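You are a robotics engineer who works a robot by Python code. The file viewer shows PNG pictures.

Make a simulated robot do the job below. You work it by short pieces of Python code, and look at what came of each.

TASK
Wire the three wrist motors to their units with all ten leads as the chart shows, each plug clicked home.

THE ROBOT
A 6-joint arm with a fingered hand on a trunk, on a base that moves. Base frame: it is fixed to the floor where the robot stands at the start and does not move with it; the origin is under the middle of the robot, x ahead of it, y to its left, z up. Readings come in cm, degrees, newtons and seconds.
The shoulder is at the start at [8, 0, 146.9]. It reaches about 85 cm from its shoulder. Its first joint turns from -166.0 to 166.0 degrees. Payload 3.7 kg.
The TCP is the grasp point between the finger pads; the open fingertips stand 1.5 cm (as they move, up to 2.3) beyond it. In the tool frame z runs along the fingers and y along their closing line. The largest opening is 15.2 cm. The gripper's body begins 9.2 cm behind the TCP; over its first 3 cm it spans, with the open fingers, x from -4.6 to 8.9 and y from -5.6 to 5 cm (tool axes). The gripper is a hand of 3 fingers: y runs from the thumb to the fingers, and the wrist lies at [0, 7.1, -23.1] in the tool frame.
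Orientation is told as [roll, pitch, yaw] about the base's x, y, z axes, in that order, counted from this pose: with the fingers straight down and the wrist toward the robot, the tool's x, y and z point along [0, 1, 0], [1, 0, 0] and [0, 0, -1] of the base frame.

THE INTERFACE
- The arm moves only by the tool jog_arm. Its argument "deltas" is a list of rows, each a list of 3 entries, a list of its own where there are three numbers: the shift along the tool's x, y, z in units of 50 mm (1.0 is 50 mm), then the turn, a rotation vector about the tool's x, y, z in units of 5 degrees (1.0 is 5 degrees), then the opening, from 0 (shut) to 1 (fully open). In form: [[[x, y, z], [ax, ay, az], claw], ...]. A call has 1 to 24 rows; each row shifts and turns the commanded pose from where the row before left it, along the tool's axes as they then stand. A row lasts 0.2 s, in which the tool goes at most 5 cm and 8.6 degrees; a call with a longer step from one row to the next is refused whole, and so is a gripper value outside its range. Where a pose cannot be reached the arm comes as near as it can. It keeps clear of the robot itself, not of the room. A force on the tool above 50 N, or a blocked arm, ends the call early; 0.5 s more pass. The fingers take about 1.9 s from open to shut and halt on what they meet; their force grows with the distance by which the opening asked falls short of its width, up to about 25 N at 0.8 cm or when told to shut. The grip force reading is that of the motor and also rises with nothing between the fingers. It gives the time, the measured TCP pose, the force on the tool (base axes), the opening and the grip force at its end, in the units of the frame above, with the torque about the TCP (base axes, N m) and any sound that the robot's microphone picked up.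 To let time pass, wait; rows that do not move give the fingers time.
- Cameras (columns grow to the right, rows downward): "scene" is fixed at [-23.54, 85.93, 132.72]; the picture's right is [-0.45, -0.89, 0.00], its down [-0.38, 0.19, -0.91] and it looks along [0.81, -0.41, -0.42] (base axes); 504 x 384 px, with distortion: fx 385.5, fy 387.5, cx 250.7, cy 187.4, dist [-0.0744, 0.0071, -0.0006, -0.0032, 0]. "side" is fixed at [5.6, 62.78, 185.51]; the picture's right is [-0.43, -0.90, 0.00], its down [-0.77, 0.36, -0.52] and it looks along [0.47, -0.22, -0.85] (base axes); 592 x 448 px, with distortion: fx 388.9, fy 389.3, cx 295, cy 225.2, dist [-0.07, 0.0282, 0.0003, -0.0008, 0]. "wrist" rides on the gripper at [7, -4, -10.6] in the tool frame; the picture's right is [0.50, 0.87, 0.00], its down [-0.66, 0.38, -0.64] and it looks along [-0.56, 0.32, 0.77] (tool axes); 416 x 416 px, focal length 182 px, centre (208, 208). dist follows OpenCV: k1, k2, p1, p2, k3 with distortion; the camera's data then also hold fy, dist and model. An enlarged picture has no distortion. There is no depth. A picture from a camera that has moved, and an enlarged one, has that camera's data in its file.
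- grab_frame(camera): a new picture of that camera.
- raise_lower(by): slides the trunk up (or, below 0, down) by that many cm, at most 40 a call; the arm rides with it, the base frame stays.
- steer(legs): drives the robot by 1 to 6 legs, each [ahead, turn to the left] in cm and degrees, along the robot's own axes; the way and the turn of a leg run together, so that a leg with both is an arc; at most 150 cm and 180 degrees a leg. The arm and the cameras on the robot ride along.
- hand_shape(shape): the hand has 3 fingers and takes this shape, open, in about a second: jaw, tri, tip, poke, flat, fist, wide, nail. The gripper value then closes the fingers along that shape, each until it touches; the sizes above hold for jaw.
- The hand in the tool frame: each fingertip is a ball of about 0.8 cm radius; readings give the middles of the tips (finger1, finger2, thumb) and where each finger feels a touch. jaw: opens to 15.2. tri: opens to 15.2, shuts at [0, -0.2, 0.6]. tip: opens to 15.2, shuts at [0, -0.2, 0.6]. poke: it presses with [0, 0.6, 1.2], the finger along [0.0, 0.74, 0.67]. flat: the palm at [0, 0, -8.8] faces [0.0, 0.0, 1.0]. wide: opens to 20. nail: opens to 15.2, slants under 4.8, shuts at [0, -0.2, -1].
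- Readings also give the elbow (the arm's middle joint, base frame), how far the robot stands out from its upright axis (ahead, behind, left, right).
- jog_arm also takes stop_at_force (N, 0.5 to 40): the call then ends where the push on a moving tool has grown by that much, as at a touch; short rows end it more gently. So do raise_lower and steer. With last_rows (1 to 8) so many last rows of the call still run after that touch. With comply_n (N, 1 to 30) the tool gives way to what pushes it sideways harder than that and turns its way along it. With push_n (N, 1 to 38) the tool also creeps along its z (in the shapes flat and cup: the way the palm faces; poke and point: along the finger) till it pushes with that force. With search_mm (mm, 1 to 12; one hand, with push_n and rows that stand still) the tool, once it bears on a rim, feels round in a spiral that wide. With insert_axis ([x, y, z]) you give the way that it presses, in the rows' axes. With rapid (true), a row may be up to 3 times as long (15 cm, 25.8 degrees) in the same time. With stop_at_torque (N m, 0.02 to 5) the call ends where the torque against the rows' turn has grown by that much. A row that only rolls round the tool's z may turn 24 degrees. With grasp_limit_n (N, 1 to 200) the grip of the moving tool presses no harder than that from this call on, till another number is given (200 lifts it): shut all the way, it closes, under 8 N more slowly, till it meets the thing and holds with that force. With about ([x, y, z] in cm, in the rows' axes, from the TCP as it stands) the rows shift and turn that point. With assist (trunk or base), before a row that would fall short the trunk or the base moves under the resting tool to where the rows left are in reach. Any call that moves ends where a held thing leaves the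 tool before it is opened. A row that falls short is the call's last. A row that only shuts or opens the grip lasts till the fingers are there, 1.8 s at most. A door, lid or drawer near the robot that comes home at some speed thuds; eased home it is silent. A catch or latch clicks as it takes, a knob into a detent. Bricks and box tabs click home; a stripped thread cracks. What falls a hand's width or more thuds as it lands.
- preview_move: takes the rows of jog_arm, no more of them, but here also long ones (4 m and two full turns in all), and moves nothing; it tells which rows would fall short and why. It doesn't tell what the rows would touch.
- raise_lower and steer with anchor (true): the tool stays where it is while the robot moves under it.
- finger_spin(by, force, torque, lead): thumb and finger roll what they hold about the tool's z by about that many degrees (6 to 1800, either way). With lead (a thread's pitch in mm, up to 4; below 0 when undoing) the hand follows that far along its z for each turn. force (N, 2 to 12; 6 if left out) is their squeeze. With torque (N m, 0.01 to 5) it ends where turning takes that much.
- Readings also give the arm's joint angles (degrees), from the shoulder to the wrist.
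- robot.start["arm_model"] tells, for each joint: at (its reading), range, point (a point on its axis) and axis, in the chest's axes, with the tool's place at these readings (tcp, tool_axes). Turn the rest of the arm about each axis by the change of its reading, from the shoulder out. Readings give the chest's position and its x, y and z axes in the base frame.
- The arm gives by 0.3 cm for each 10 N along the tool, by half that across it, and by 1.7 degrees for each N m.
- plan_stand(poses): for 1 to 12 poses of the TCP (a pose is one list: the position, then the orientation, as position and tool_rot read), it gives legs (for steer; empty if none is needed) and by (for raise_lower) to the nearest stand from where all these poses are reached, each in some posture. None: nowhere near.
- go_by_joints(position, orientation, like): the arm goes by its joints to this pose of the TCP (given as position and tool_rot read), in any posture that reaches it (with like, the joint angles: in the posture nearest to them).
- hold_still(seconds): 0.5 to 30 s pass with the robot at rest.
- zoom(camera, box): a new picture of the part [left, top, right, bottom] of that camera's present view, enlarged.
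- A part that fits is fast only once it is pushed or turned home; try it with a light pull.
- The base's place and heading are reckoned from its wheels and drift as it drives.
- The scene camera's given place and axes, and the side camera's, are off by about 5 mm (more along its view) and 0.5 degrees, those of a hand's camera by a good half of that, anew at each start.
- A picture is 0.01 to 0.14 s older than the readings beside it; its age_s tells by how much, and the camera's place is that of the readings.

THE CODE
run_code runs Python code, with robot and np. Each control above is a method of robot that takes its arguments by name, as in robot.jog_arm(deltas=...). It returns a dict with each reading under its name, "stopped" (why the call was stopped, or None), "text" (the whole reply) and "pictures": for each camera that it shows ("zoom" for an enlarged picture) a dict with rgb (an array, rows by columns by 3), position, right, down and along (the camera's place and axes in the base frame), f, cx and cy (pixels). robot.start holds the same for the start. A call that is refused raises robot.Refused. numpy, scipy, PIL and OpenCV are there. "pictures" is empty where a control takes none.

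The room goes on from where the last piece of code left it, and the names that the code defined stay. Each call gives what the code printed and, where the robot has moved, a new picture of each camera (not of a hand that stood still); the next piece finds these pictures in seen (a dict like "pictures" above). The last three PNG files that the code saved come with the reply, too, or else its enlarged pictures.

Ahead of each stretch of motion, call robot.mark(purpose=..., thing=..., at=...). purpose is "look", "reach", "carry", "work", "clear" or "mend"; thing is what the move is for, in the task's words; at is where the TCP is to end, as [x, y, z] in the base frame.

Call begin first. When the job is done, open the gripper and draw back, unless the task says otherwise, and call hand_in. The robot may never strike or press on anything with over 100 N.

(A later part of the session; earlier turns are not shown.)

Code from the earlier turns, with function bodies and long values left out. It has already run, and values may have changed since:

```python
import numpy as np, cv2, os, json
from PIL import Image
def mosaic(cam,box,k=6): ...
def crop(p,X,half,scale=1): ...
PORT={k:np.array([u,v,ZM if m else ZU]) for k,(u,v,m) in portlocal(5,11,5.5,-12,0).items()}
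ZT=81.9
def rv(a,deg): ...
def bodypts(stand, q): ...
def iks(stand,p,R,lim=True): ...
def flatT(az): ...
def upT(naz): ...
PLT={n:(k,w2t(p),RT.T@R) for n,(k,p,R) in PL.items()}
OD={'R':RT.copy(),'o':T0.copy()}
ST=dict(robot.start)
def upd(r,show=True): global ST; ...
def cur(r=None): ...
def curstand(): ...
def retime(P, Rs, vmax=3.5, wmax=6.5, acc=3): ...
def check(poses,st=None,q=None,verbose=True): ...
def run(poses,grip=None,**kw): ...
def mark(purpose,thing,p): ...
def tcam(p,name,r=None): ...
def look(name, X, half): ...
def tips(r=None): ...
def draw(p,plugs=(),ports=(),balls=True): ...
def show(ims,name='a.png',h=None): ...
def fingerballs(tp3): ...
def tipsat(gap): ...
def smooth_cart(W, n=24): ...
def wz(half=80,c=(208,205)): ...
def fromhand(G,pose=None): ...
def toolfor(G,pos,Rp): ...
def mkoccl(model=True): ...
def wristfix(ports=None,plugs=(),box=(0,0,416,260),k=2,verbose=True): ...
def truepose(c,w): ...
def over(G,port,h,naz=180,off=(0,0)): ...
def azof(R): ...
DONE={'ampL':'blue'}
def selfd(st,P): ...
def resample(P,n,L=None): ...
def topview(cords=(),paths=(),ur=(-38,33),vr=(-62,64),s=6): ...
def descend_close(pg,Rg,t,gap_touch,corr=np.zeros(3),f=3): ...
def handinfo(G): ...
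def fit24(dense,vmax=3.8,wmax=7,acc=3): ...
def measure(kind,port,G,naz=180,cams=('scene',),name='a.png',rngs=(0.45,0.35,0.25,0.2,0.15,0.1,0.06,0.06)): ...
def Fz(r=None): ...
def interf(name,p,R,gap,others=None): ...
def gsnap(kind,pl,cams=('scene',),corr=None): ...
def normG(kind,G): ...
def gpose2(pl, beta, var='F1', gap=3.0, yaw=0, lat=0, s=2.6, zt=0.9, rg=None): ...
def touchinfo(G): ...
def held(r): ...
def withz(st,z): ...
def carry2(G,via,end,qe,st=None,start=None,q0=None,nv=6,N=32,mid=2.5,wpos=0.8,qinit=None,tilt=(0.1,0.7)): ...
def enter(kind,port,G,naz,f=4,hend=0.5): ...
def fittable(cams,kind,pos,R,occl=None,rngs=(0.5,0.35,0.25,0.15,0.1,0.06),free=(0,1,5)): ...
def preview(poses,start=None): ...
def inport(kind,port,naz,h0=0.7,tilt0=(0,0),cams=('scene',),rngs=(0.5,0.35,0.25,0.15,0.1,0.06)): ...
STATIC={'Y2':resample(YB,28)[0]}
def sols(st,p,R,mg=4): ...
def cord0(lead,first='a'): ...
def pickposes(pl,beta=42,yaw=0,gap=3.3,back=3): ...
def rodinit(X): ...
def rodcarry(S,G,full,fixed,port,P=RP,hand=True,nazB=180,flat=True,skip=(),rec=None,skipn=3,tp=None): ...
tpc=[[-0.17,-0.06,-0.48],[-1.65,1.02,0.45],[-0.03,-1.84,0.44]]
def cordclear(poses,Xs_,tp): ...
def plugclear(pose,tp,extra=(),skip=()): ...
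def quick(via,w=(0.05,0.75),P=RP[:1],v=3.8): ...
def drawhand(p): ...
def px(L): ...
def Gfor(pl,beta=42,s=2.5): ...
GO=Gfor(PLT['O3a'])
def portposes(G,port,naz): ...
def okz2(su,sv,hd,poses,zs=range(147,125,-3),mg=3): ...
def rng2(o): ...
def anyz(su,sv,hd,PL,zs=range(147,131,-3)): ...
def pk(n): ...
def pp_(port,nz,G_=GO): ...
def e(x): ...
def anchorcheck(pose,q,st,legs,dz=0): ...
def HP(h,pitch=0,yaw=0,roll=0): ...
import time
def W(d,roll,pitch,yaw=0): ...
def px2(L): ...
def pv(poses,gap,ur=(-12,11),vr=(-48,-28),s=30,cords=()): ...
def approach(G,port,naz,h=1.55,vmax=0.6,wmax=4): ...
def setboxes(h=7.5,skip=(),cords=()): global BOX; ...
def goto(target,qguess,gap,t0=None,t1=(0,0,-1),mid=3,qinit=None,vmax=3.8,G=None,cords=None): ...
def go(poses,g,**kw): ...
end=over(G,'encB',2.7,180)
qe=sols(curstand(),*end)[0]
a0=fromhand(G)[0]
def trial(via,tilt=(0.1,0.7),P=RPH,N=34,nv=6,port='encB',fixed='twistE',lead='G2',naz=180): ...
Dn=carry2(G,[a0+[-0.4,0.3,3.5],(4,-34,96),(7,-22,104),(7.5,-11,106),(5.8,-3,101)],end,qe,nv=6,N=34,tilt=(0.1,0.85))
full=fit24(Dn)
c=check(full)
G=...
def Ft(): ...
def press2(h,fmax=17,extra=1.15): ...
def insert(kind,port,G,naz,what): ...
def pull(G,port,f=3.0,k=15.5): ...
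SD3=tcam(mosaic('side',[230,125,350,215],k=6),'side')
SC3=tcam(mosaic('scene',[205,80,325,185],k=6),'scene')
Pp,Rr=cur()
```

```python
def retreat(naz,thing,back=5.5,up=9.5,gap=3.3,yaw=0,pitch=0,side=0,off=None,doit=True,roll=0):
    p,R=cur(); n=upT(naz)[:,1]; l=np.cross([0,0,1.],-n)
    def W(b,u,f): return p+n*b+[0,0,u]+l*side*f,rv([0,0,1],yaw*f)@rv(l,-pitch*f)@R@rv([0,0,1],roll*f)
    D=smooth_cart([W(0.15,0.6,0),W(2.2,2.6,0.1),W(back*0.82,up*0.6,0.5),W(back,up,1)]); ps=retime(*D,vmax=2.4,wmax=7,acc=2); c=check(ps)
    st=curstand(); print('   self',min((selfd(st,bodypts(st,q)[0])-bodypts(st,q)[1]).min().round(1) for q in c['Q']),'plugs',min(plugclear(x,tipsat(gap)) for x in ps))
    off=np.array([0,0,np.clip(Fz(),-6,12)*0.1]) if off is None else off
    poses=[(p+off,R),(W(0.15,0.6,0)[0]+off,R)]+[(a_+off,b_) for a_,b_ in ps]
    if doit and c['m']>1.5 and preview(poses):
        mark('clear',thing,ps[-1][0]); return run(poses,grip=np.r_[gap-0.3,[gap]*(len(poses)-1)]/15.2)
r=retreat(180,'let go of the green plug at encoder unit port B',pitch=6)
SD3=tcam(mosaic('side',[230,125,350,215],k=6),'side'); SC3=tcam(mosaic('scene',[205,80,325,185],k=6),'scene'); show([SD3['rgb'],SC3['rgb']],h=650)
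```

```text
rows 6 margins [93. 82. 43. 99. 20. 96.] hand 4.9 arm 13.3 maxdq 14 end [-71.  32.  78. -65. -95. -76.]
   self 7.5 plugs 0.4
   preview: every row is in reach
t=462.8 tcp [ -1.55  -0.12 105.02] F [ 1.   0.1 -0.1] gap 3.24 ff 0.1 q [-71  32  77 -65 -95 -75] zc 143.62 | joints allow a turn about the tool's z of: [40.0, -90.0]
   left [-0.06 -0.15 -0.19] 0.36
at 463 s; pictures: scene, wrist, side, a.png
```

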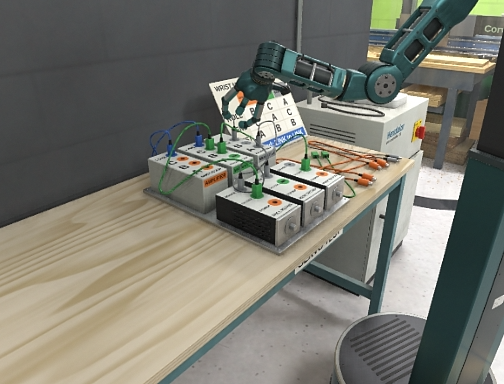

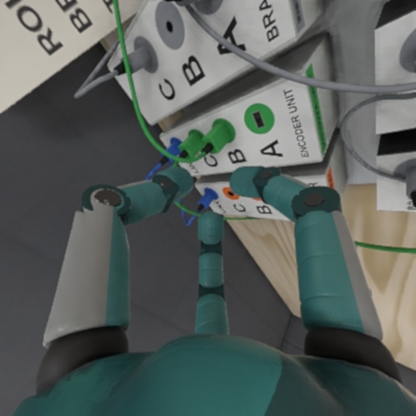

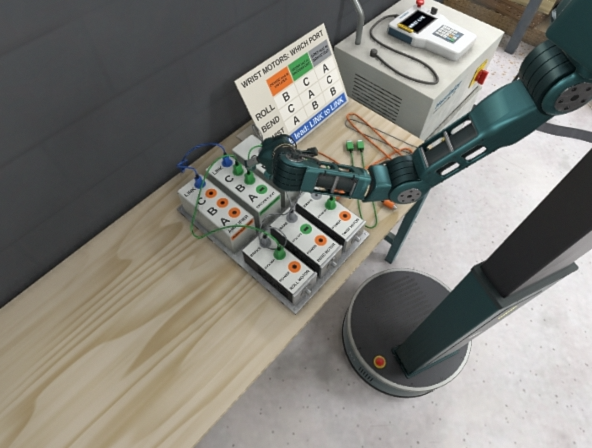

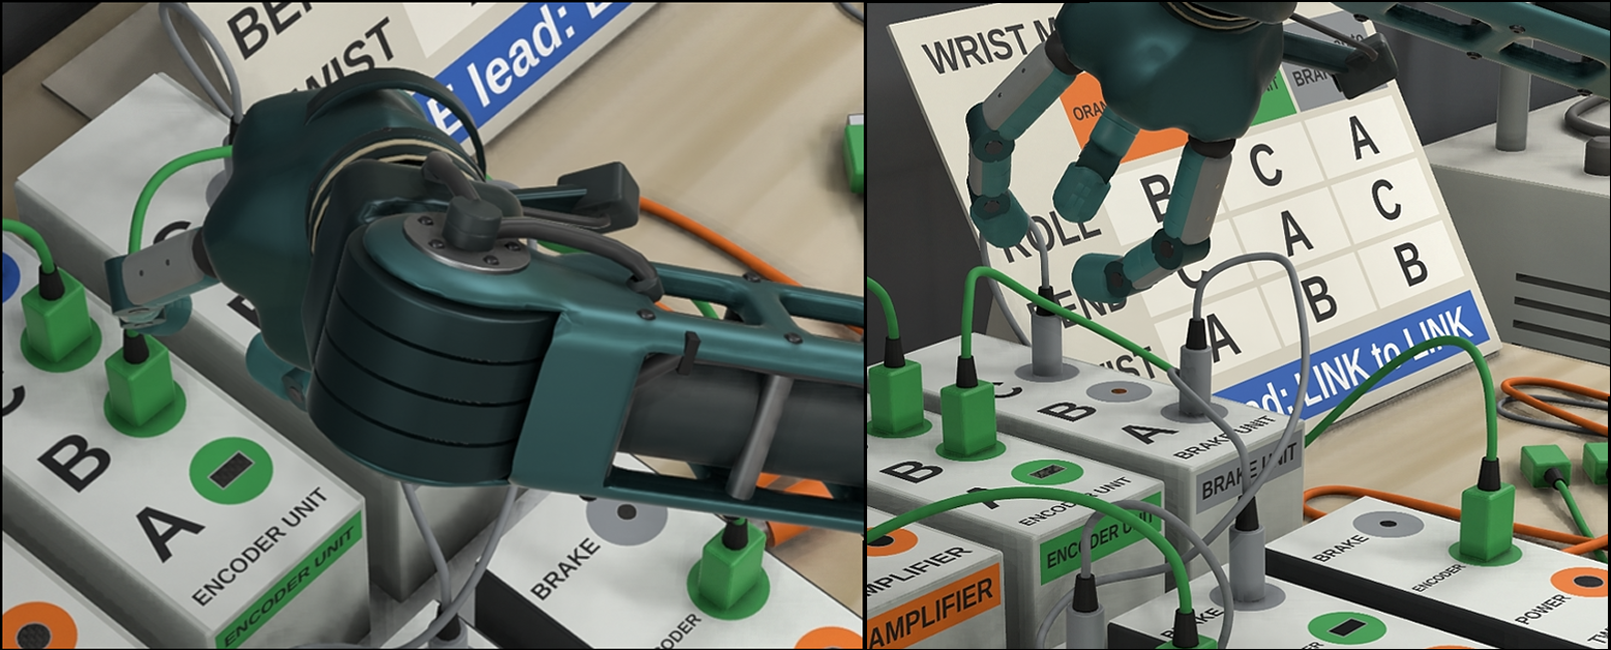

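```python
STATIC['G2']=np.array([[5,0,97.5],[5,-0.5,100],[5.3,-2.5,101.5],[5.7,-5,101],[6,-8,99.5],[6.3,-11,97.5],[6.5,-14,95],[6.5,-17,91],[5,-20,87],[2,-21,86],[-1,-20,88],[-4,-19,92],[-8,-17.5,96],[-11,-15.5,98],[-14,-13.5,99],[-16.5,-11.8,97.5],[-17.5,-11,95]],float); STATIC['G2']=resample(STATIC['G2'],36)[0]
setboxes(); st=curstand()
SD3=tcam(mosaic('side',[335,105,450,225],k=6),'side'); SC3=tcam(mosaic('scene',[305,135,405,200],k=6),'scene'); ims=[]
for nm in('O3a','O3b','O1a','O1b'):
    pl=PLT[nm]; pl2,e_=fittable([crop(SC3,pl[1],90)],'orange',np.array([pl[1][0],pl[1][1],ZT+1.05]),flatT(azof(pl[2]))); print(nm,pl[1].round(2),round(azof(pl[2]),1),pl2[1].round(2),round(azof(pl2[2]),1),e_)
    ims.append(draw(crop(SC3,pl[1],80,2),[pl2],[],False))
show(ims,h=320); Image.fromarray(SD3['rgb']).save('b.png')
for b in(38,42,46):
    for yw in(-8,0,8):
        pg,Rg=gpose2(PLT['O3a'],b,gap=3.1,s=2.4,yaw=yw); print(b,yw,interf('O3a',pg,Rg,3.1),[q.round().tolist() for q in sols(st,pg,Rg)])
for port,nz in(('rollP',(195,210,225,240)),('ampB',(195,210,225))):
    for naz in nz: print(port,naz,[q.round().tolist() for q in sols(st,*over(GO,port,0,naz))],[q.round().tolist() for q in sols(withz(st,138),*over(GO,port,0,naz))])
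```

```text
O3a [-27.01 -42.6   82.95] 165.6 [-27.01 -42.49  82.95] 163.8 0.00963769283729795
O3b [-28.22 -46.41  82.94] 164.5 [-28.19 -46.28  82.95] 160.9 0.01918060749779496
O1a [-30.03 -28.29  82.91] -173.2 [-30.09 -28.16  82.95] -173.0 0.0054380248299773695
O1b [-29.63 -31.87  83.24] -178.6 [-29.57 -32.08  82.95] 174.4 0.02395983470259771
38 -8 {'O3a': [0.11, 0.71], 'O3b': [-0.59, -0.41]} []
38 0 {'O3a': [0.18, 0.82], 'O3b': [-0.43, -0.14]} []
38 8 {'O3a': [0.11, 0.71], 'O3b': [-0.24, 0.2]} [[-9.0, 32.0, 30.0, -38.0, -87.0, -134.0]]
42 -8 {'O3a': [0.1, 0.71], 'O3b': [-0.59, -0.29]} [[-3.0, 32.0, 33.0, -33.0, -91.0, -126.0]]
42 0 {'O3a': [0.18, 0.82], 'O3b': [-0.43, -0.06]} [[-6.0, 29.0, 39.0, -35.0, -91.0, -131.0]]
42 8 {'O3a': [0.1, 0.71], 'O3b': [-0.24, 0.22]} [[-9.0, 26.0, 45.0, -37.0, -90.0, -137.0]]
46 -8 {'O3a': [0.1, 0.7], 'O3b': [-0.58, -0.17]} [[-3.0, 26.0, 47.0, -33.0, -94.0, -128.0]]
46 0 {'O3a': [0.18, 0.82], 'O3b': [-0.43, 0.02]} [[-6.0, 24.0, 51.0, -35.0, -93.0, -133.0]]
46 8 {'O3a': [0.1, 0.7], 'O3b': [-0.23, 0.24]} [[-8.0, 21.0, 55.0, -37.0, -91.0, -138.0]]
rollP 195 [[-105.0, 19.0, 67.0, -68.0, -100.0, -43.0]] [[-105.0, 18.0, 80.0, -71.0, -104.0, -55.0]]
rollP 210 [[-103.0, 10.0, 81.0, -69.0, -86.0, -54.0]] [[-103.0, 9.0, 93.0, -69.0, -90.0, -65.0]]
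rollP 225 [[-98.0, 2.0, 90.0, -66.0, -68.0, -63.0]] [[-98.0, 2.0, 102.0, -63.0, -73.0, -74.0]]
rollP 240 [[-89.0, -3.0, 96.0, -58.0, -47.0, -77.0], [-89.0, -3.0, 96.0, 122.0, 47.0, 103.0]] [[-89.0, -3.0, 108.0, -50.0, -54.0, -89.0]]
ampB 195 [] [[-73.0, 47.0, 35.0, -71.0, -69.0, -51.0]]
ampB 210 [[-69.0, 39.0, 37.0, -74.0, -50.0, -52.0], [-69.0, 39.0, 37.0, 106.0, 50.0, 128.0]] [[-69.0, 36.0, 56.0, -63.0, -55.0, -70.0]]
ampB 225 [[-63.0, 33.0, 50.0, -62.0, -32.0, -72.0], [-63.0, 33.0, 50.0, 118.0, 32.0, 108.0]] [[-63.0, 31.0, 65.0, -47.0, -40.0, -90.0], [-63.0, 31.0, 65.0, 133.0, 40.0, 90.0]]
at 463 s; pictures: a.png, b.png
```

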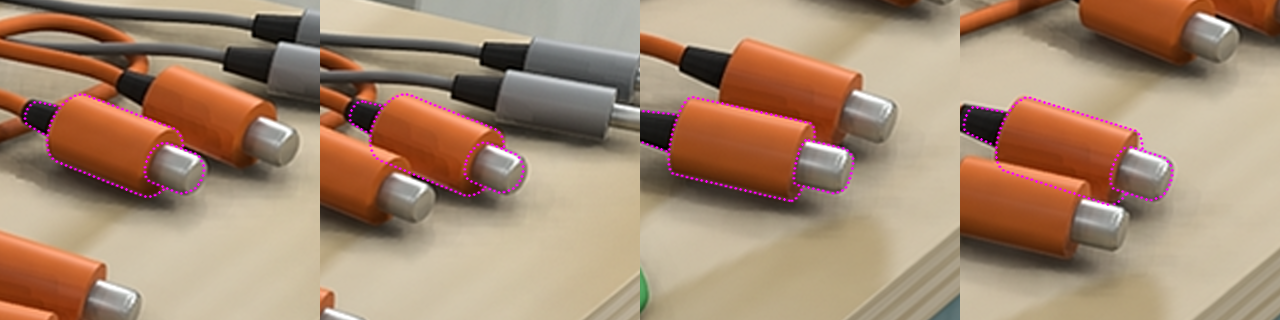

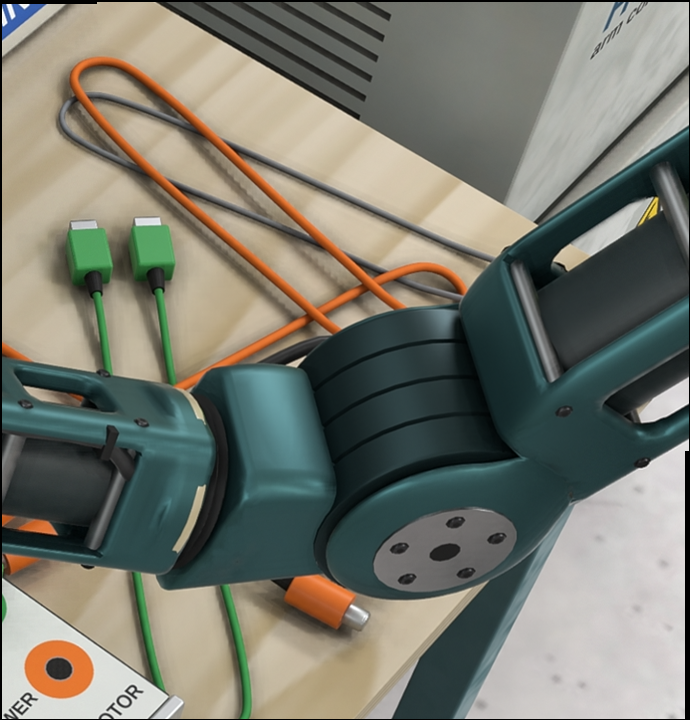

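```python
t0=time.time()
PLT['O1b']=('orange',np.array([-29.45,-32.15,82.95]),flatT(-179))
st2=withz(curstand(),139.6); S0=rodinit(cord0('O3','a'))
Gp=Gfor(PLT['O3a'],42,2.4); pg0,Rg0=gpose2(PLT['O3a'],42,gap=3.3,s=2.4); qp=sols(st2,pg0,Rg0)[0]
RPO=[dict(k=1600,kt=0.4,mplug=4.0,dt=0.0003),dict(k=2400,kt=0.6,mplug=4.0,dt=0.00025,mu=0.6)]
def first(lead,S0,Gp,start,qp,port,naz,via,st,P,tilt=(0.1,0.7),hand=True,vr=(-62,25),nv=6,N=30):
    e1=over(Gp,port,2.6,naz); qe=[q for q in sols(st,*e1) if q[4]<0][0]; setboxes(cords=list(STATIC))
    Dn=carry2(Gp,via,e1,qe,st=st,start=start,q0=qp,nv=nv,N=N,tilt=tilt); setboxes()
    full=fit24(Dn); c=check(full,st=st,q=qp); print('  ',[fromhand(Gp,x)[0].round().astype(int).tolist() for x in full[::2]])
    print('   cords',min(cordclear(full,list(STATIC.values()),tpc)),'self',min((selfd(st,bodypts(st,q)[0])-bodypts(st,q)[1]).min().round(1) for q in c['Q']))
    fl=full+[over(Gp,port,h,naz) for h in(1.5,0.7,0,0)]; rec=[]
    o=rodcarry(S0,Gp,fl,None,port,P=P,tp=tpc,rec=rec,hand=hand,flat=lead[0]=='G')
    for x in o: print('  ',x['X'][::4].round().astype(int).tolist())
    return full,o,rec,qe
F1_=first('O3',S0,Gp,(pg0,Rg0),qp,'rollP',215,[(-26.5,-42.5,87),(-25,-35,98),(-25,-15,105),(-24,3,102),(-23,10,97)],st2,RPO); print(time.time()-t0)
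def strip(rec,idx,ur=(-38,22),vr=(-62,25),s=4,col='orange'):
    ims=[]
    for i in idx:
        X=rec[min(i,len(rec)-1)]; im=topview([((90,90,255),x) for x in STATIC.values()]+[((0,0,0),X)],ur=ur,vr=vr,s=s); cv2.putText(im,'%d z%.0f'%(i,X[len(X)//2,2]),(5,15),0,0.5,(0,0,0)); ims.append(im)
    Image.fromarray(np.vstack([np.hstack(ims[i:i+4]) for i in range(0,len(ims),4)])).save('a.png')
n=len(F1_[2]); strip(F1_[2],np.linspace(4,n-1,12).astype(int))
```

```text
rows 24 margins [59. 65. 16. 73.  5. 23.] hand 5.4 arm 8.6 maxdq 12 end [-101.    7.   98.  -67.  -85.  -69.]
   [[-27, -43, 83], [-27, -43, 85], [-26, -42, 88], [-26, -40, 92], [-25, -36, 97], [-25, -31, 101], [-25, -24, 103], [-25, -18, 105], [-25, -9, 105], [-24, 0, 103], [-23, 8, 99], [-23, 11, 93]]
   cords 3.0 self 4.5
   gaps [{}, {'twistB': (0.5, 0.8)}] [([-25.4, -43.3, 82.7], -96, 0, 0.3), ([-24.0, -36.0, 82.7], -106, -7, 0.4)]
   [[-23, 11, 90], [-23, 11, 96], [-23, 6, 100], [-22, 0, 99], [-21, -5, 97], [-18, -10, 95], [-14, -13, 92], [-18, -16, 88], [-21, -20, 86], [-23, -26, 84], [-24, -31, 83], [-25, -37, 83], [-25, -43, 83]]
   [[-23, 11, 90], [-23, 11, 96], [-21, 7, 100], [-18, 2, 100], [-15, -3, 99], [-11, -7, 97], [-7, -9, 93], [-11, -11, 91], [-15, -15, 89], [-18, -20, 87], [-21, -25, 85], [-22, -30, 83], [-24, -36, 83]]
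65.77511072158813
at 463 s; pictures: a.png
```

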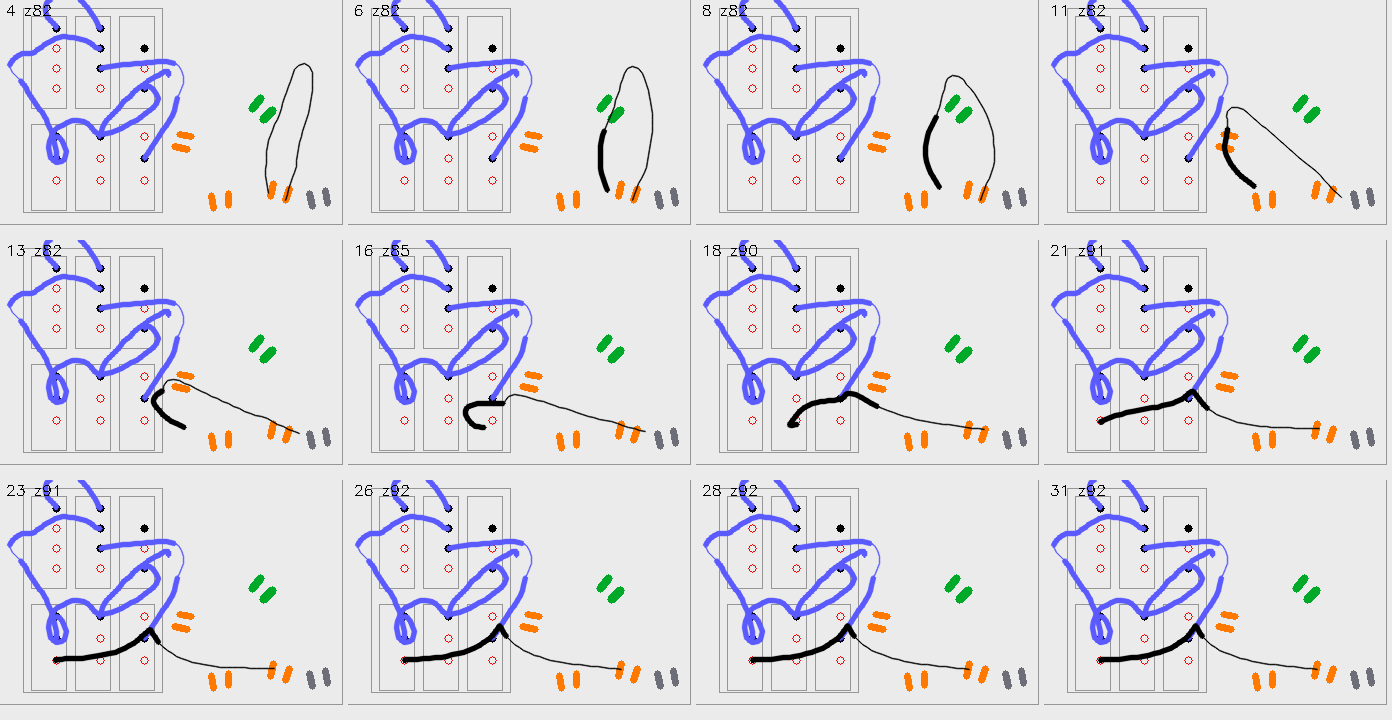

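```python
t0=time.time()
F2_=first('O3',S0,Gp,(pg0,Rg0),qp,'rollP',215,[(-27.3,-42.5,87),(-29,-38,99),(-31,-20,110),(-30,2,108),(-25,10,99)],st2,RPO); print(time.time()-t0)
n=len(F2_[2]); strip(F2_[2],np.linspace(4,n-1,12).astype(int))
```

```text
rows 24 margins [51. 57.  5. 62.  5. 10.] hand 5.6 arm 9.2 maxdq 16 end [-101.    7.   98.  -67.  -85.  -69.]
   [[-27, -43, 84], [-27, -43, 86], [-28, -42, 90], [-29, -40, 95], [-29, -36, 100], [-29, -32, 105], [-29, -26, 108], [-30, -19, 110], [-30, -9, 111], [-30, 1, 109], [-27, 8, 102], [-23, 11, 94]]
   cords 3.0 self 2.6
   gaps [{'twistP': (1.9, 0.6)}, {'bendE': (0.3, 0.8), 'twistP': (1.2, 0.5)}] [([-25.5, -36.5, 82.7], -85, -8, -1.0), ([-22.8, -28.7, 82.7], -87, -25, -0.7)]
   [[-23, 11, 90], [-23, 11, 96], [-23, 7, 101], [-23, 2, 102], [-21, -4, 99], [-19, -6, 94], [-20, -4, 90], [-24, -8, 91], [-26, -14, 90], [-26, -19, 88], [-26, -25, 85], [-26, -31, 84], [-26, -37, 83]]
   [[-23, 11, 90], [-23, 11, 96], [-22, 8, 101], [-20, 3, 103], [-17, 0, 100], [-13, 0, 95], [-14, 2, 90], [-18, -1, 91], [-20, -7, 91], [-22, -12, 90], [-23, -18, 88], [-23, -23, 85], [-23, -29, 83]]
58.606072187423706
at 463 s; pictures: a.png
```

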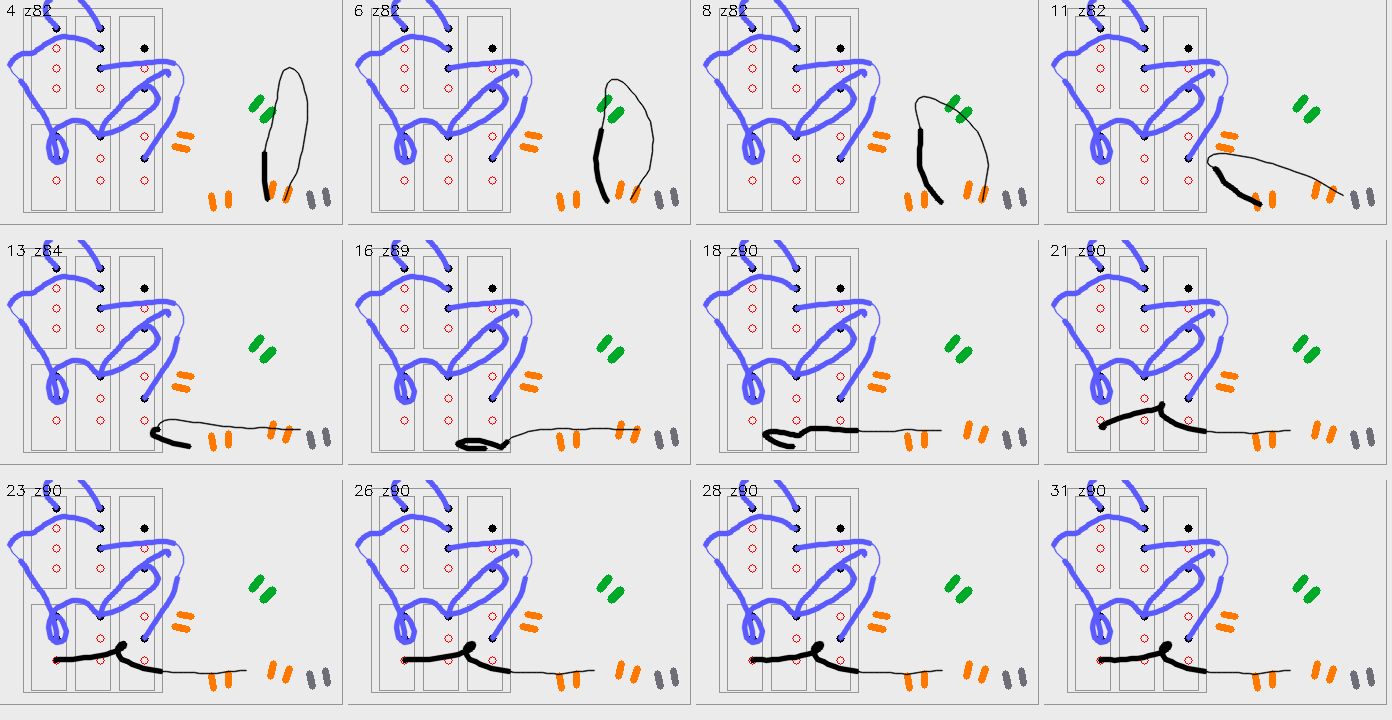

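```python
t0=time.time()
F3_=first('O3',S0,Gp,(pg0,Rg0),qp,'rollP',215,[(-27.5,-42.5,87),(-30,-36,95),(-32,-18,100),(-30,1,99.5),(-24.5,10,95.5)],st2,RPO,tilt=(0.15,0.8)); print(time.time()-t0)
n=len(F3_[2]); strip(F3_[2],np.linspace(4,n-1,12).astype(int))
```

```text
rows 33 margins [44. 39.  5. 87.  5. 15.] hand 5.2 arm 6.2 maxdq 12 end [-101.    7.   98.  -67.  -85.  -69.]
   [[-27, -43, 83], [-27, -43, 84], [-27, -43, 87], [-28, -42, 89], [-29, -39, 92], [-30, -36, 94], [-30, -33, 96], [-30, -30, 98], [-31, -26, 99], [-33, -21, 99], [-33, -16, 98], [-31, -12, 99], [-29, -6, 99], [-29, 3, 100], [-26, 9, 96], [-23, 11, 94], [-23, 11, 92]]
   cords 3.0 self 2.3
   gaps [{}, {}] [([-25.8, -45.2, 82.7], -87, 0, 0.0), ([-28.3, -42.3, 82.7], -95, 0, 0.6)]
   [[-23, 11, 90], [-23, 11, 96], [-22, 5, 99], [-21, 0, 97], [-21, -6, 94], [-19, -11, 92], [-17, -14, 88], [-21, -17, 85], [-24, -22, 83], [-26, -27, 83], [-26, -33, 82], [-26, -39, 83], [-26, -45, 83]]
   [[-23, 11, 90], [-23, 11, 96], [-22, 6, 99], [-21, 0, 98], [-19, -5, 96], [-17, -10, 93], [-14, -14, 90], [-19, -16, 87], [-23, -19, 85], [-26, -25, 83], [-27, -30, 83], [-28, -36, 83], [-28, -42, 83]]
89.52878785133362
at 463 s; pictures: a.png
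```

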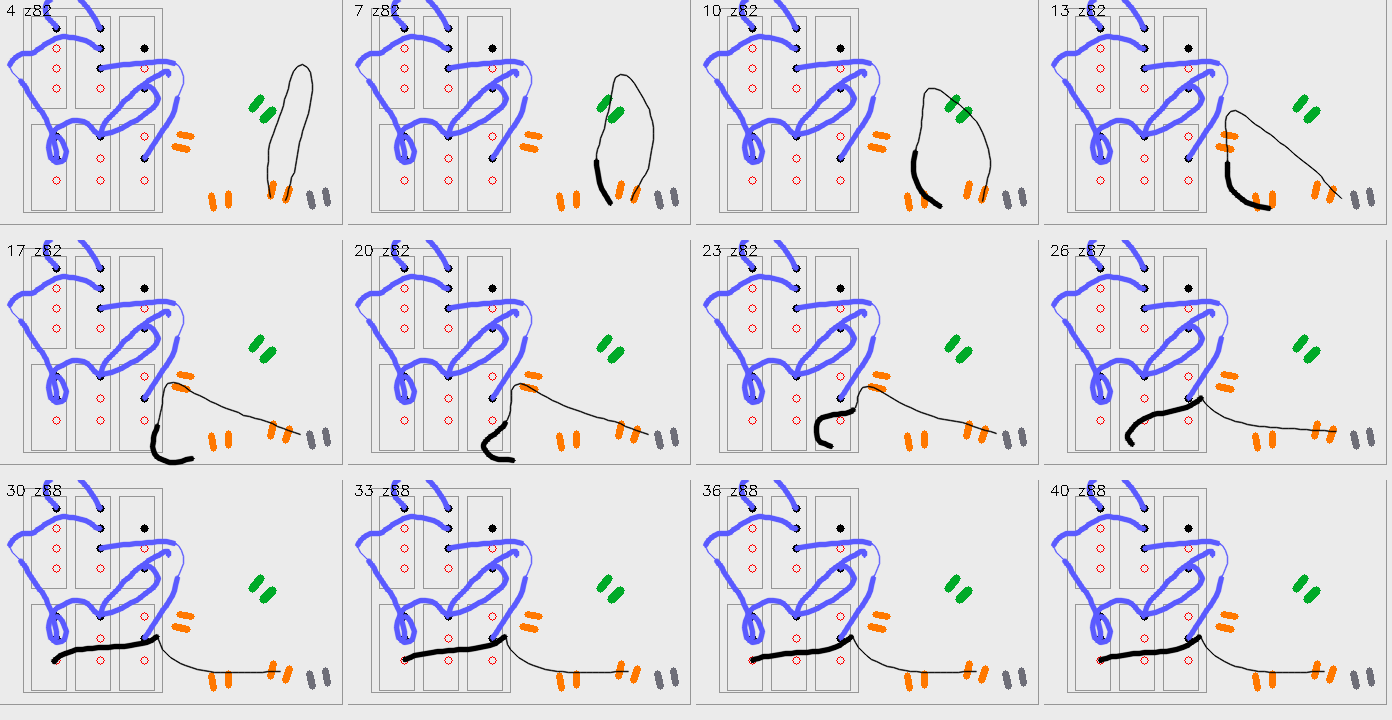

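```python
t0=time.time()
for tw in (('orange',np.array([-26,-45,82.95]),flatT(-88)),('orange',np.array([-28,-42,82.95]),flatT(-97)),('orange',np.array([-25,-38,82.95]),flatT(-110))):
    for z in(139.6,143.6,147):
        print(tw[1],z,[q.round().tolist() for q in iks(withz(st2,z),*pickposes(tw)[0])])
for P_ in((-12,33,112),(-8,30,110),(-16,34,108)):
    for naz in(215,240): print(P_,naz,[q.round().tolist() for q in iks(st2,*toolfor(Gp,np.array(P_,float),upT(naz)))][:1])
```

```text
[-26.   -45.    82.95] 139.6 [[-23.0, -21.0, 109.0, -24.0, -53.0, 140.0], [-23.0, -21.0, 109.0, 156.0, 53.0, -40.0]]
[-26.   -45.    82.95] 143.6 [[-23.0, -20.0, 99.0, -27.0, -45.0, 145.0], [-23.0, -20.0, 99.0, 153.0, 45.0, -35.0], [157.0, -64.0, 99.0, 20.0, -74.0, -60.0]]
[-26.   -45.    82.95] 147 [[-23.0, -18.0, 90.0, -31.0, -39.0, 150.0], [-23.0, -18.0, 90.0, 149.0, 39.0, -30.0], [157.0, -59.0, 90.0, 20.0, -70.0, -62.0]]
[-28.   -42.    82.95] 139.6 [[-35.0, -20.0, 108.0, -35.0, -64.0, 162.0]]
[-28.   -42.    82.95] 143.6 [[-35.0, -18.0, 98.0, -37.0, -57.0, 168.0], [145.0, -65.0, 98.0, 34.0, -67.0, -49.0]]
[-28.   -42.    82.95] 147 [[-35.0, -16.0, 89.0, 139.0, 52.0, -7.0], [145.0, -60.0, 89.0, 35.0, -63.0, -52.0]]
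[-25.   -38.    82.95] 139.6 []
[-25.   -38.    82.95] 143.6 []
[-25.   -38.    82.95] 147 [[-42.0, -3.0, 77.0, -43.0, -65.0, -171.0], [138.0, -63.0, 77.0, 57.0, -48.0, -59.0], [138.0, -63.0, 77.0, -123.0, 48.0, 121.0]]
(-12, 33, 112) 215 [[-95.0, 61.0, 42.0, -66.0, -80.0, -71.0]]
(-12, 33, 112) 240 [[-88.0, 48.0, 70.0, -43.0, -63.0, -102.0]]
(-8, 30, 110) 215 [[-91.0, 56.0, 49.0, -64.0, -76.0, -74.0]]
(-8, 30, 110) 240 [[-83.0, 46.0, 71.0, -39.0, -59.0, -104.0]]
(-16, 34, 108) 215 [[-99.0, 60.0, 36.0, -68.0, -80.0, -62.0]]
(-16, 34, 108) 240 [[-93.0, 45.0, 69.0, -49.0, -63.0, -94.0]]
at 463 s; pictures: none, as the robot has not moved
```

```python
plO=PLT['O3a']; pg,Rg=gpose2(plO,42,gap=3.1,s=2.4,yaw=4)
hov=(pg-1.0*plO[2][:,2]+[0,0,2.8+4],Rg)
poses,c=goto(hov,[-8,22,70,-35,-100,-135],3.1,t0=(-0.3,-0.6,0.6),t1=(-0.3,0,-0.9),mid=4,vmax=4.2)
print(cordclear(poses,list(STATIC.values()),tipsat(3.1)))
```

```text
rows 18 margins [93. 89. 60. 94.  4. 26.] hand 10.1 arm 12.3 maxdq 8 end [  -7.   24.   64.  -38. -105. -145.]
   [[-2, -1, 106], [-4, -11, 107], [-7, -22, 103], [-12, -32, 99], [-18, -39, 96], [-23, -43, 92]]
   finger clearance 3.83 self 7.5
[5.6, 6.7, 7.6, 7.1, 5.1, 4.4, 5.0, 6.4, 7.6, 8.8, 10.9, 13.2, 14.0, 15.0, 16.7, 18.9, 20.4, 21.2]
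at 463 s; pictures: none, as the robot has not moved
```

```python
mark('reach','first plug of the orange ROLL lead',pg)
if preview(poses):
    r=go(poses,3.1/15.2); r=upd(robot.raise_lower(by=-4))
    c,wc=wristfix(ports=[],plugs=[PLT[k] for k in('O3a','O3b','O1a','O1b','Y3a')],box=(100,90,320,330),k=3)
    pt_,Rt_=truepose(c,wc); corr=pt_-cur()[0]; print(corr.round(2))
    Image.fromarray(draw(wc,[PLT[k] for k in('O3a','O3b','O1a','O1b','Y3a','Y3b')],[],False)).save('a.png')
    SD3=tcam(mosaic('side',[230,115,350,215],k=6),'side'); SC3=tcam(mosaic('scene',[205,100,325,185],k=6),'scene'); show([SD3['rgb'],SC3['rgb']],'b.png',h=650)
```

```text
preview: every row is in reach
t=466.7 tcp [-24.13 -43.31  90.71] F [-0.5 -0.1 -0.2] gap 3.13 ff 0.1 q [  -8   24   63  -38 -105 -145] zc 143.49 | joints allow a turn about the tool's z of: [40.0, -30.0]
   left [ 0.21 -0.1   0.15] 0.5
t=467.8 tcp [-24.05 -43.32  86.72] F [-0.1 -0.1 -0.5] gap 3.13 ff 0.0 q [  -8   24   63  -38 -105 -145] zc 139.57 | 
cam fix [-0.41  0.12 -0.13  0.01 -0.15 -0.32] res 0.029 n 370
[-0.34  0.15 -0.14]
at 468 s; pictures: scene, wrist, side, a.png, b.png
```

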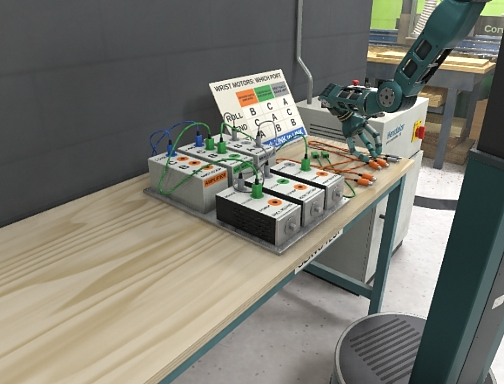

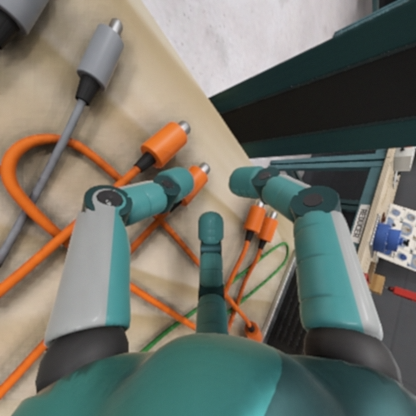

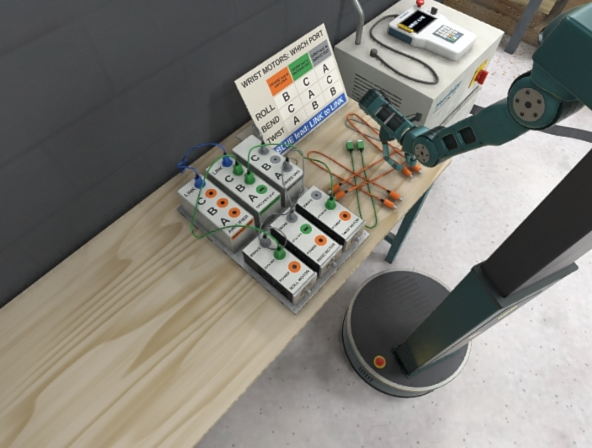

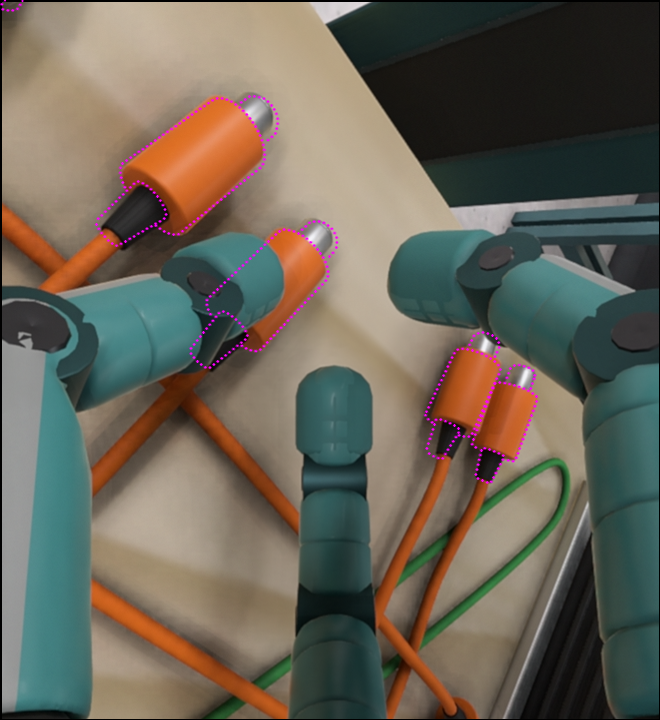

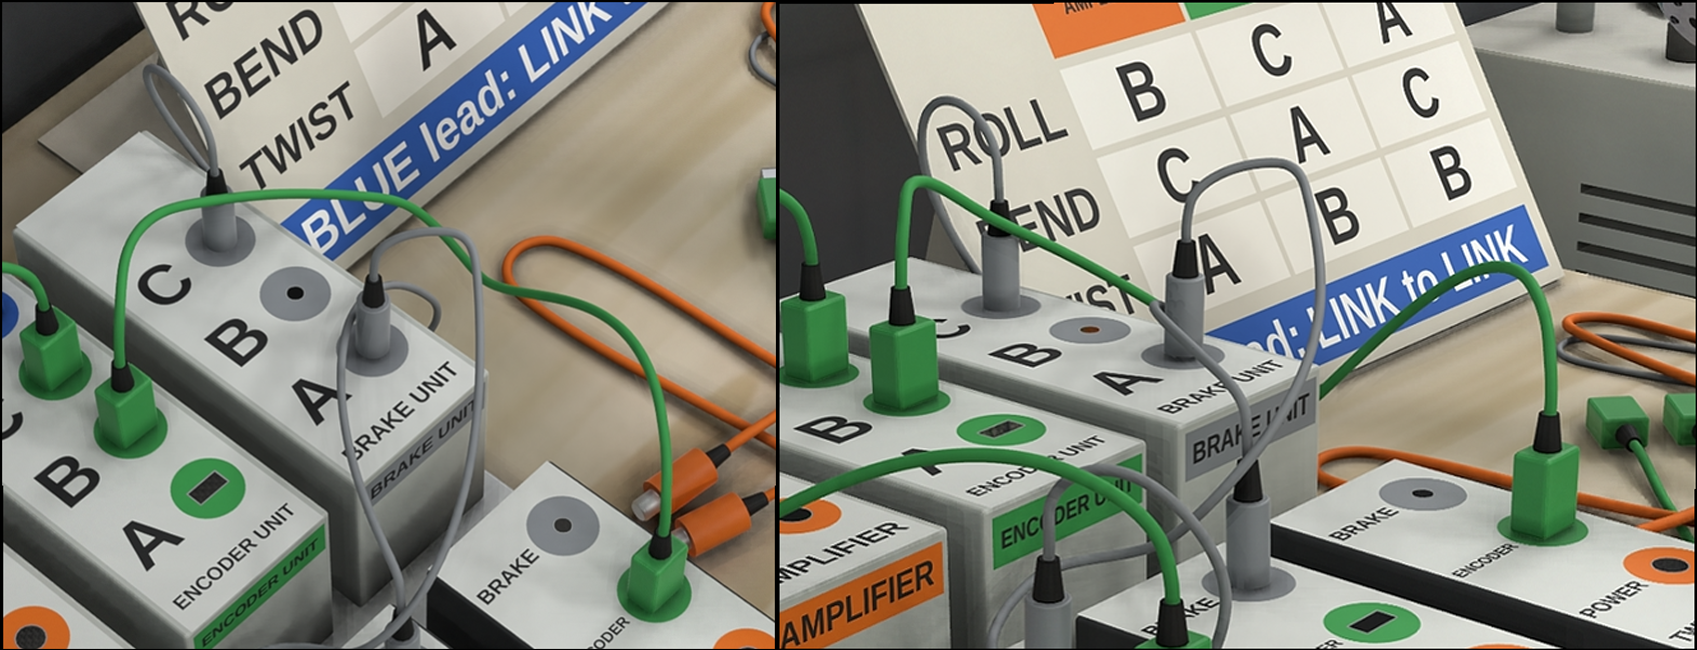

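```python
SDG,SCG=SD3,SC3
pl2,e_=fittable([wc],'orange',np.array([plO[1][0],plO[1][1],ZT+1.05]),flatT(azof(plO[2])),occl=mkoccl(),rngs=(0.3,0.2,0.12,0.08,0.05)); print(pl2[1].round(2),azof(pl2[2]),e_)
plO=('orange',(pl2[1]+plO[1])/2,flatT((azof(pl2[2])+azof(plO[2]))/2))
corr=np.r_[corr[:2],0]; pg,Rg=gpose2(plO,42,gap=3.1,s=2.35,yaw=3)
r=descend_close(pg,Rg,plO[2][:,2],3.0,corr=corr); print((tips()+corr).round(2))
w=wz(75); show([w['rgb'],crop(look('scene',pg,6),pg,110,2)['rgb']],h=450)
```

```text
[-27.   -42.76  82.95] 169.25971319950037 0.004136600939728115
t=470.5 tcp [-24.46 -43.29  83.97] F [0.  0.1 1.9] gap 3.07 ff 0.0 q [  -8   24   57  -37 -100 -142] zc 139.57 | touch: [-, -, [-0.49, -2.49, 1.46]] ; joints allow a turn about the tool's z of: [30.0, -30.0] ; stopped in row 10: the force on the tool changed by as much as was asked; the commanded pose now lies on the row's line, as far along as the tool got
   left [-0.12 -0.01 -0.34] 0.29
   below plan [ 0.12  0.01 -0.09]
[[-26.78 -42.75  85.31]
 [-24.05 -41.14  82.6 ]
 [-24.8  -45.18  82.64]]
at 470 s; pictures: scene, wrist, side, a.png
```

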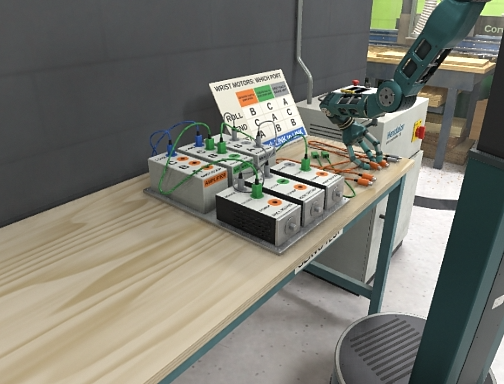

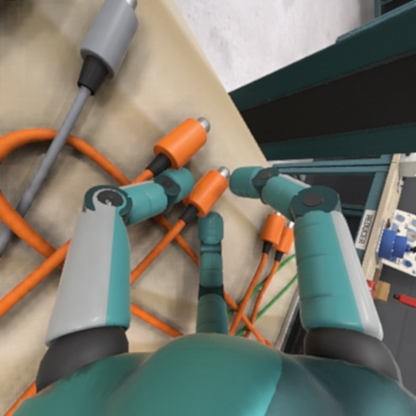

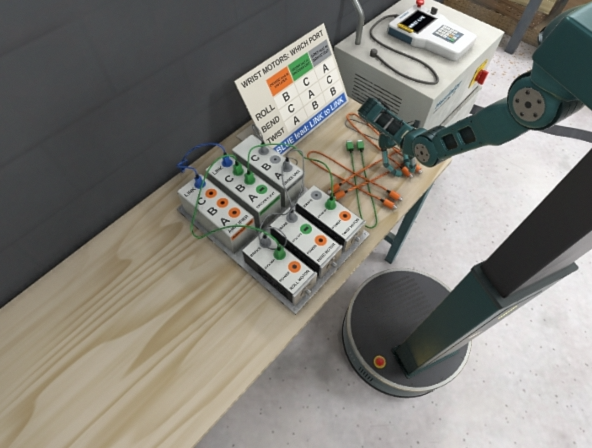

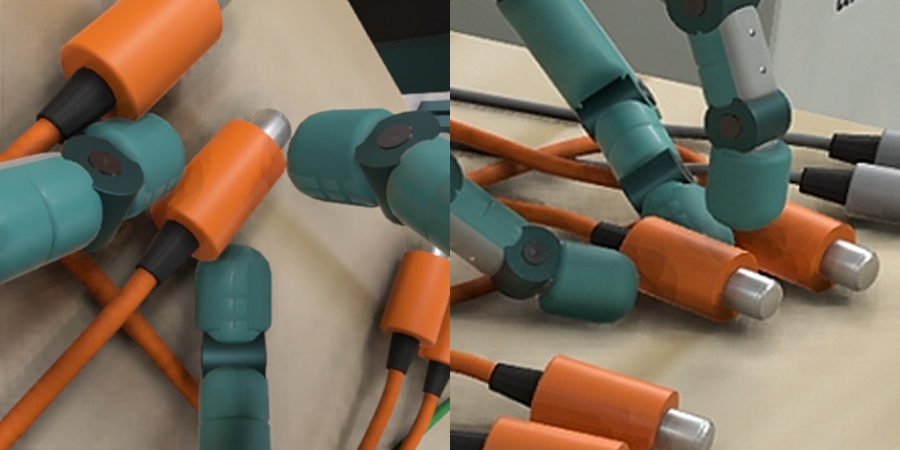

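```python
p,R=cur(); p=p+0.15*plO[2][:,2]
r=run([(p+[0,0,-0.05],R),(p+[0,0,-0.18],R),(p+[0,0,-0.3],R),(p+[0,0,-0.3],R),(p+[0,0,-0.3],R)],grip=np.array([2.8,2.4,1.3,1.3,1.3])/15.2,grasp_limit_n=20); print(r['fingertips'])
G,V=gsnap('orange',plO,corr=corr); G=normG('orange',G); handinfo(G); touchinfo(G)
```

```text
t=471.9 tcp [-24.7  -43.29  83.95] F [-0.6  0.2  6.9] gap 2.62 ff 20.1 q [  -8   24   57  -37 -100 -142] zc 139.57 | mean force: [-0.12, -0.3, 6.49] ; touch: [[0.67, 0.22, 1.0], [-1.14, 0.41, 0.28], [-0.33, -1.35, 0.52]] ; joints allow a turn about the tool's z of: [30.0, -30.0]
   left [ 0.1   0.03 -0.28] 0.14
[[0.92, 0.53, 0.11], [-1.44, 0.79, 0.24], [0.01, -1.89, 0.51]]
  fit moved [-0.04 -0.14  0.05] [ 4.8 -1.1  6.4] res 0.012
  tips in plug frame [[0.34, 1.69, -1.79], [-1.31, 0.26, -2.74], [1.69, -0.32, -2.78]] beta 37
  tips in plug frame [[0.05, 1.72, -1.79], [-1.34, 0.04, -2.74], [1.72, -0.03, -2.78]] beta 37
  touches in plug frame [[0.27, 0.9, -1.32], [-0.86, 0.1, -2.7], [1.09, -0.09, -2.74]]
at 472 s; pictures: scene, wrist, side, a.png
```

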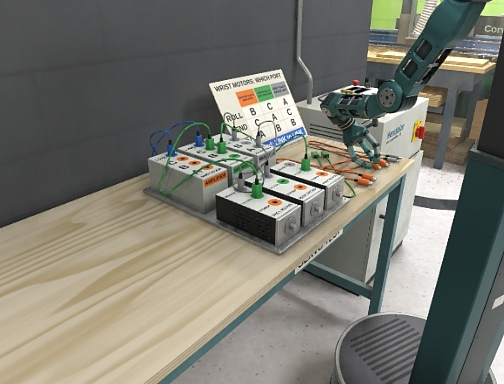

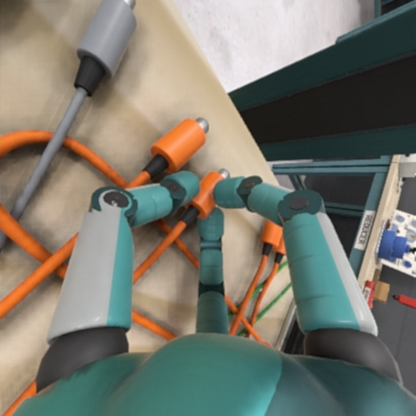

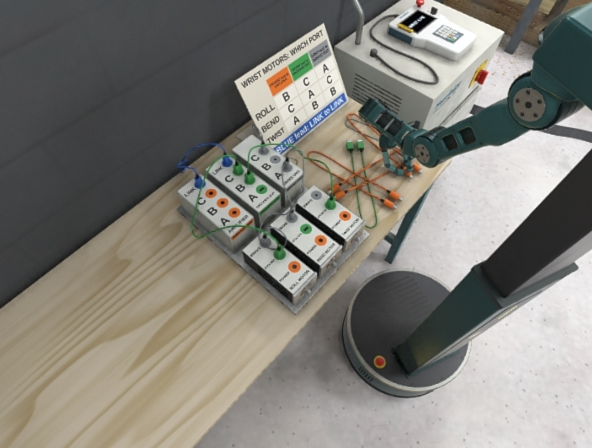

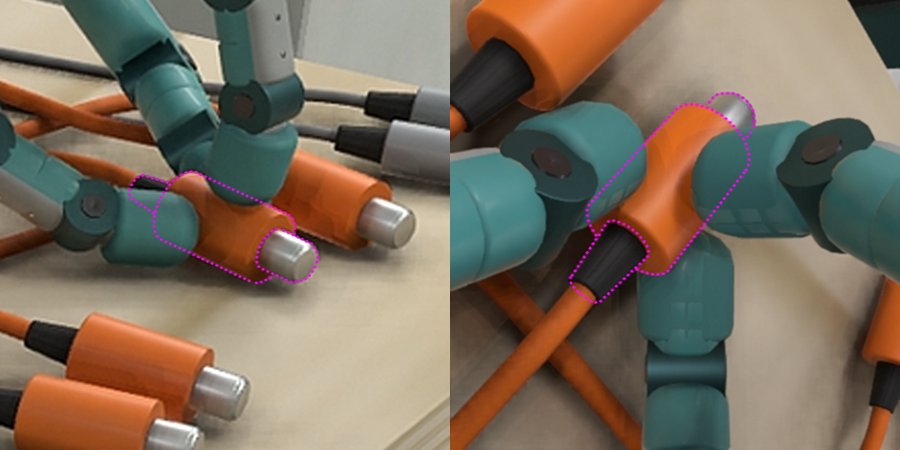

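```python
PLT.pop('O3a',None); p,R=cur()
mark('carry','first plug of the orange ROLL lead to the ROLL motor POWER port',over(G,'rollP',2.6,215)[0])
r=run([(p+[-0.02*z,0.02*z,z],R) for z in(0.6,1.5,2.8,3.8)]); print(r['fingertips'])
a0,Ra=fromhand(G); G,V=gsnap('orange',('orange',a0+corr,Ra),corr=corr); G=normG('orange',(G[0]-cur()[1].T@corr,G[1])); handinfo(G); touchinfo(G)
```

```text
t=473.1 tcp [-24.83 -42.96  87.42] F [ 0.3 -1.2 -0.3] gap 2.5 ff 14.4 q [  -8   21   69  -38 -107 -147] zc 139.57 | touch: [[0.32, -0.01, 0.66], [-1.04, 0.37, 0.34], [-0.3, -1.41, 0.53]] ; joints allow a turn about the tool's z of: [30.0, -30.0]
   left [ 0.05 -0.25  0.33] 0.51
[[0.58, 0.41, 0.09], [-1.42, 0.8, 0.41], [0.0, -1.89, 0.55]]
  fit moved [ 0.16 -0.35 -0.46] [ 8.3  1.5 -0.8] res 0.007
  tips in plug frame [[-0.08, 1.47, -2.16], [-1.35, -0.1, -2.54], [1.7, -0.1, -2.63]] beta 29
  tips in plug frame [[-0.11, 1.56, -1.81], [-1.42, 0.02, -2.19], [1.62, -0.07, -2.28]] beta 29
  touches in plug frame [[0.16, 0.91, -1.53], [-0.87, 0.17, -2.23], [1.05, -0.09, -2.27]]
at 473 s; pictures: scene, wrist, side, a.png
```

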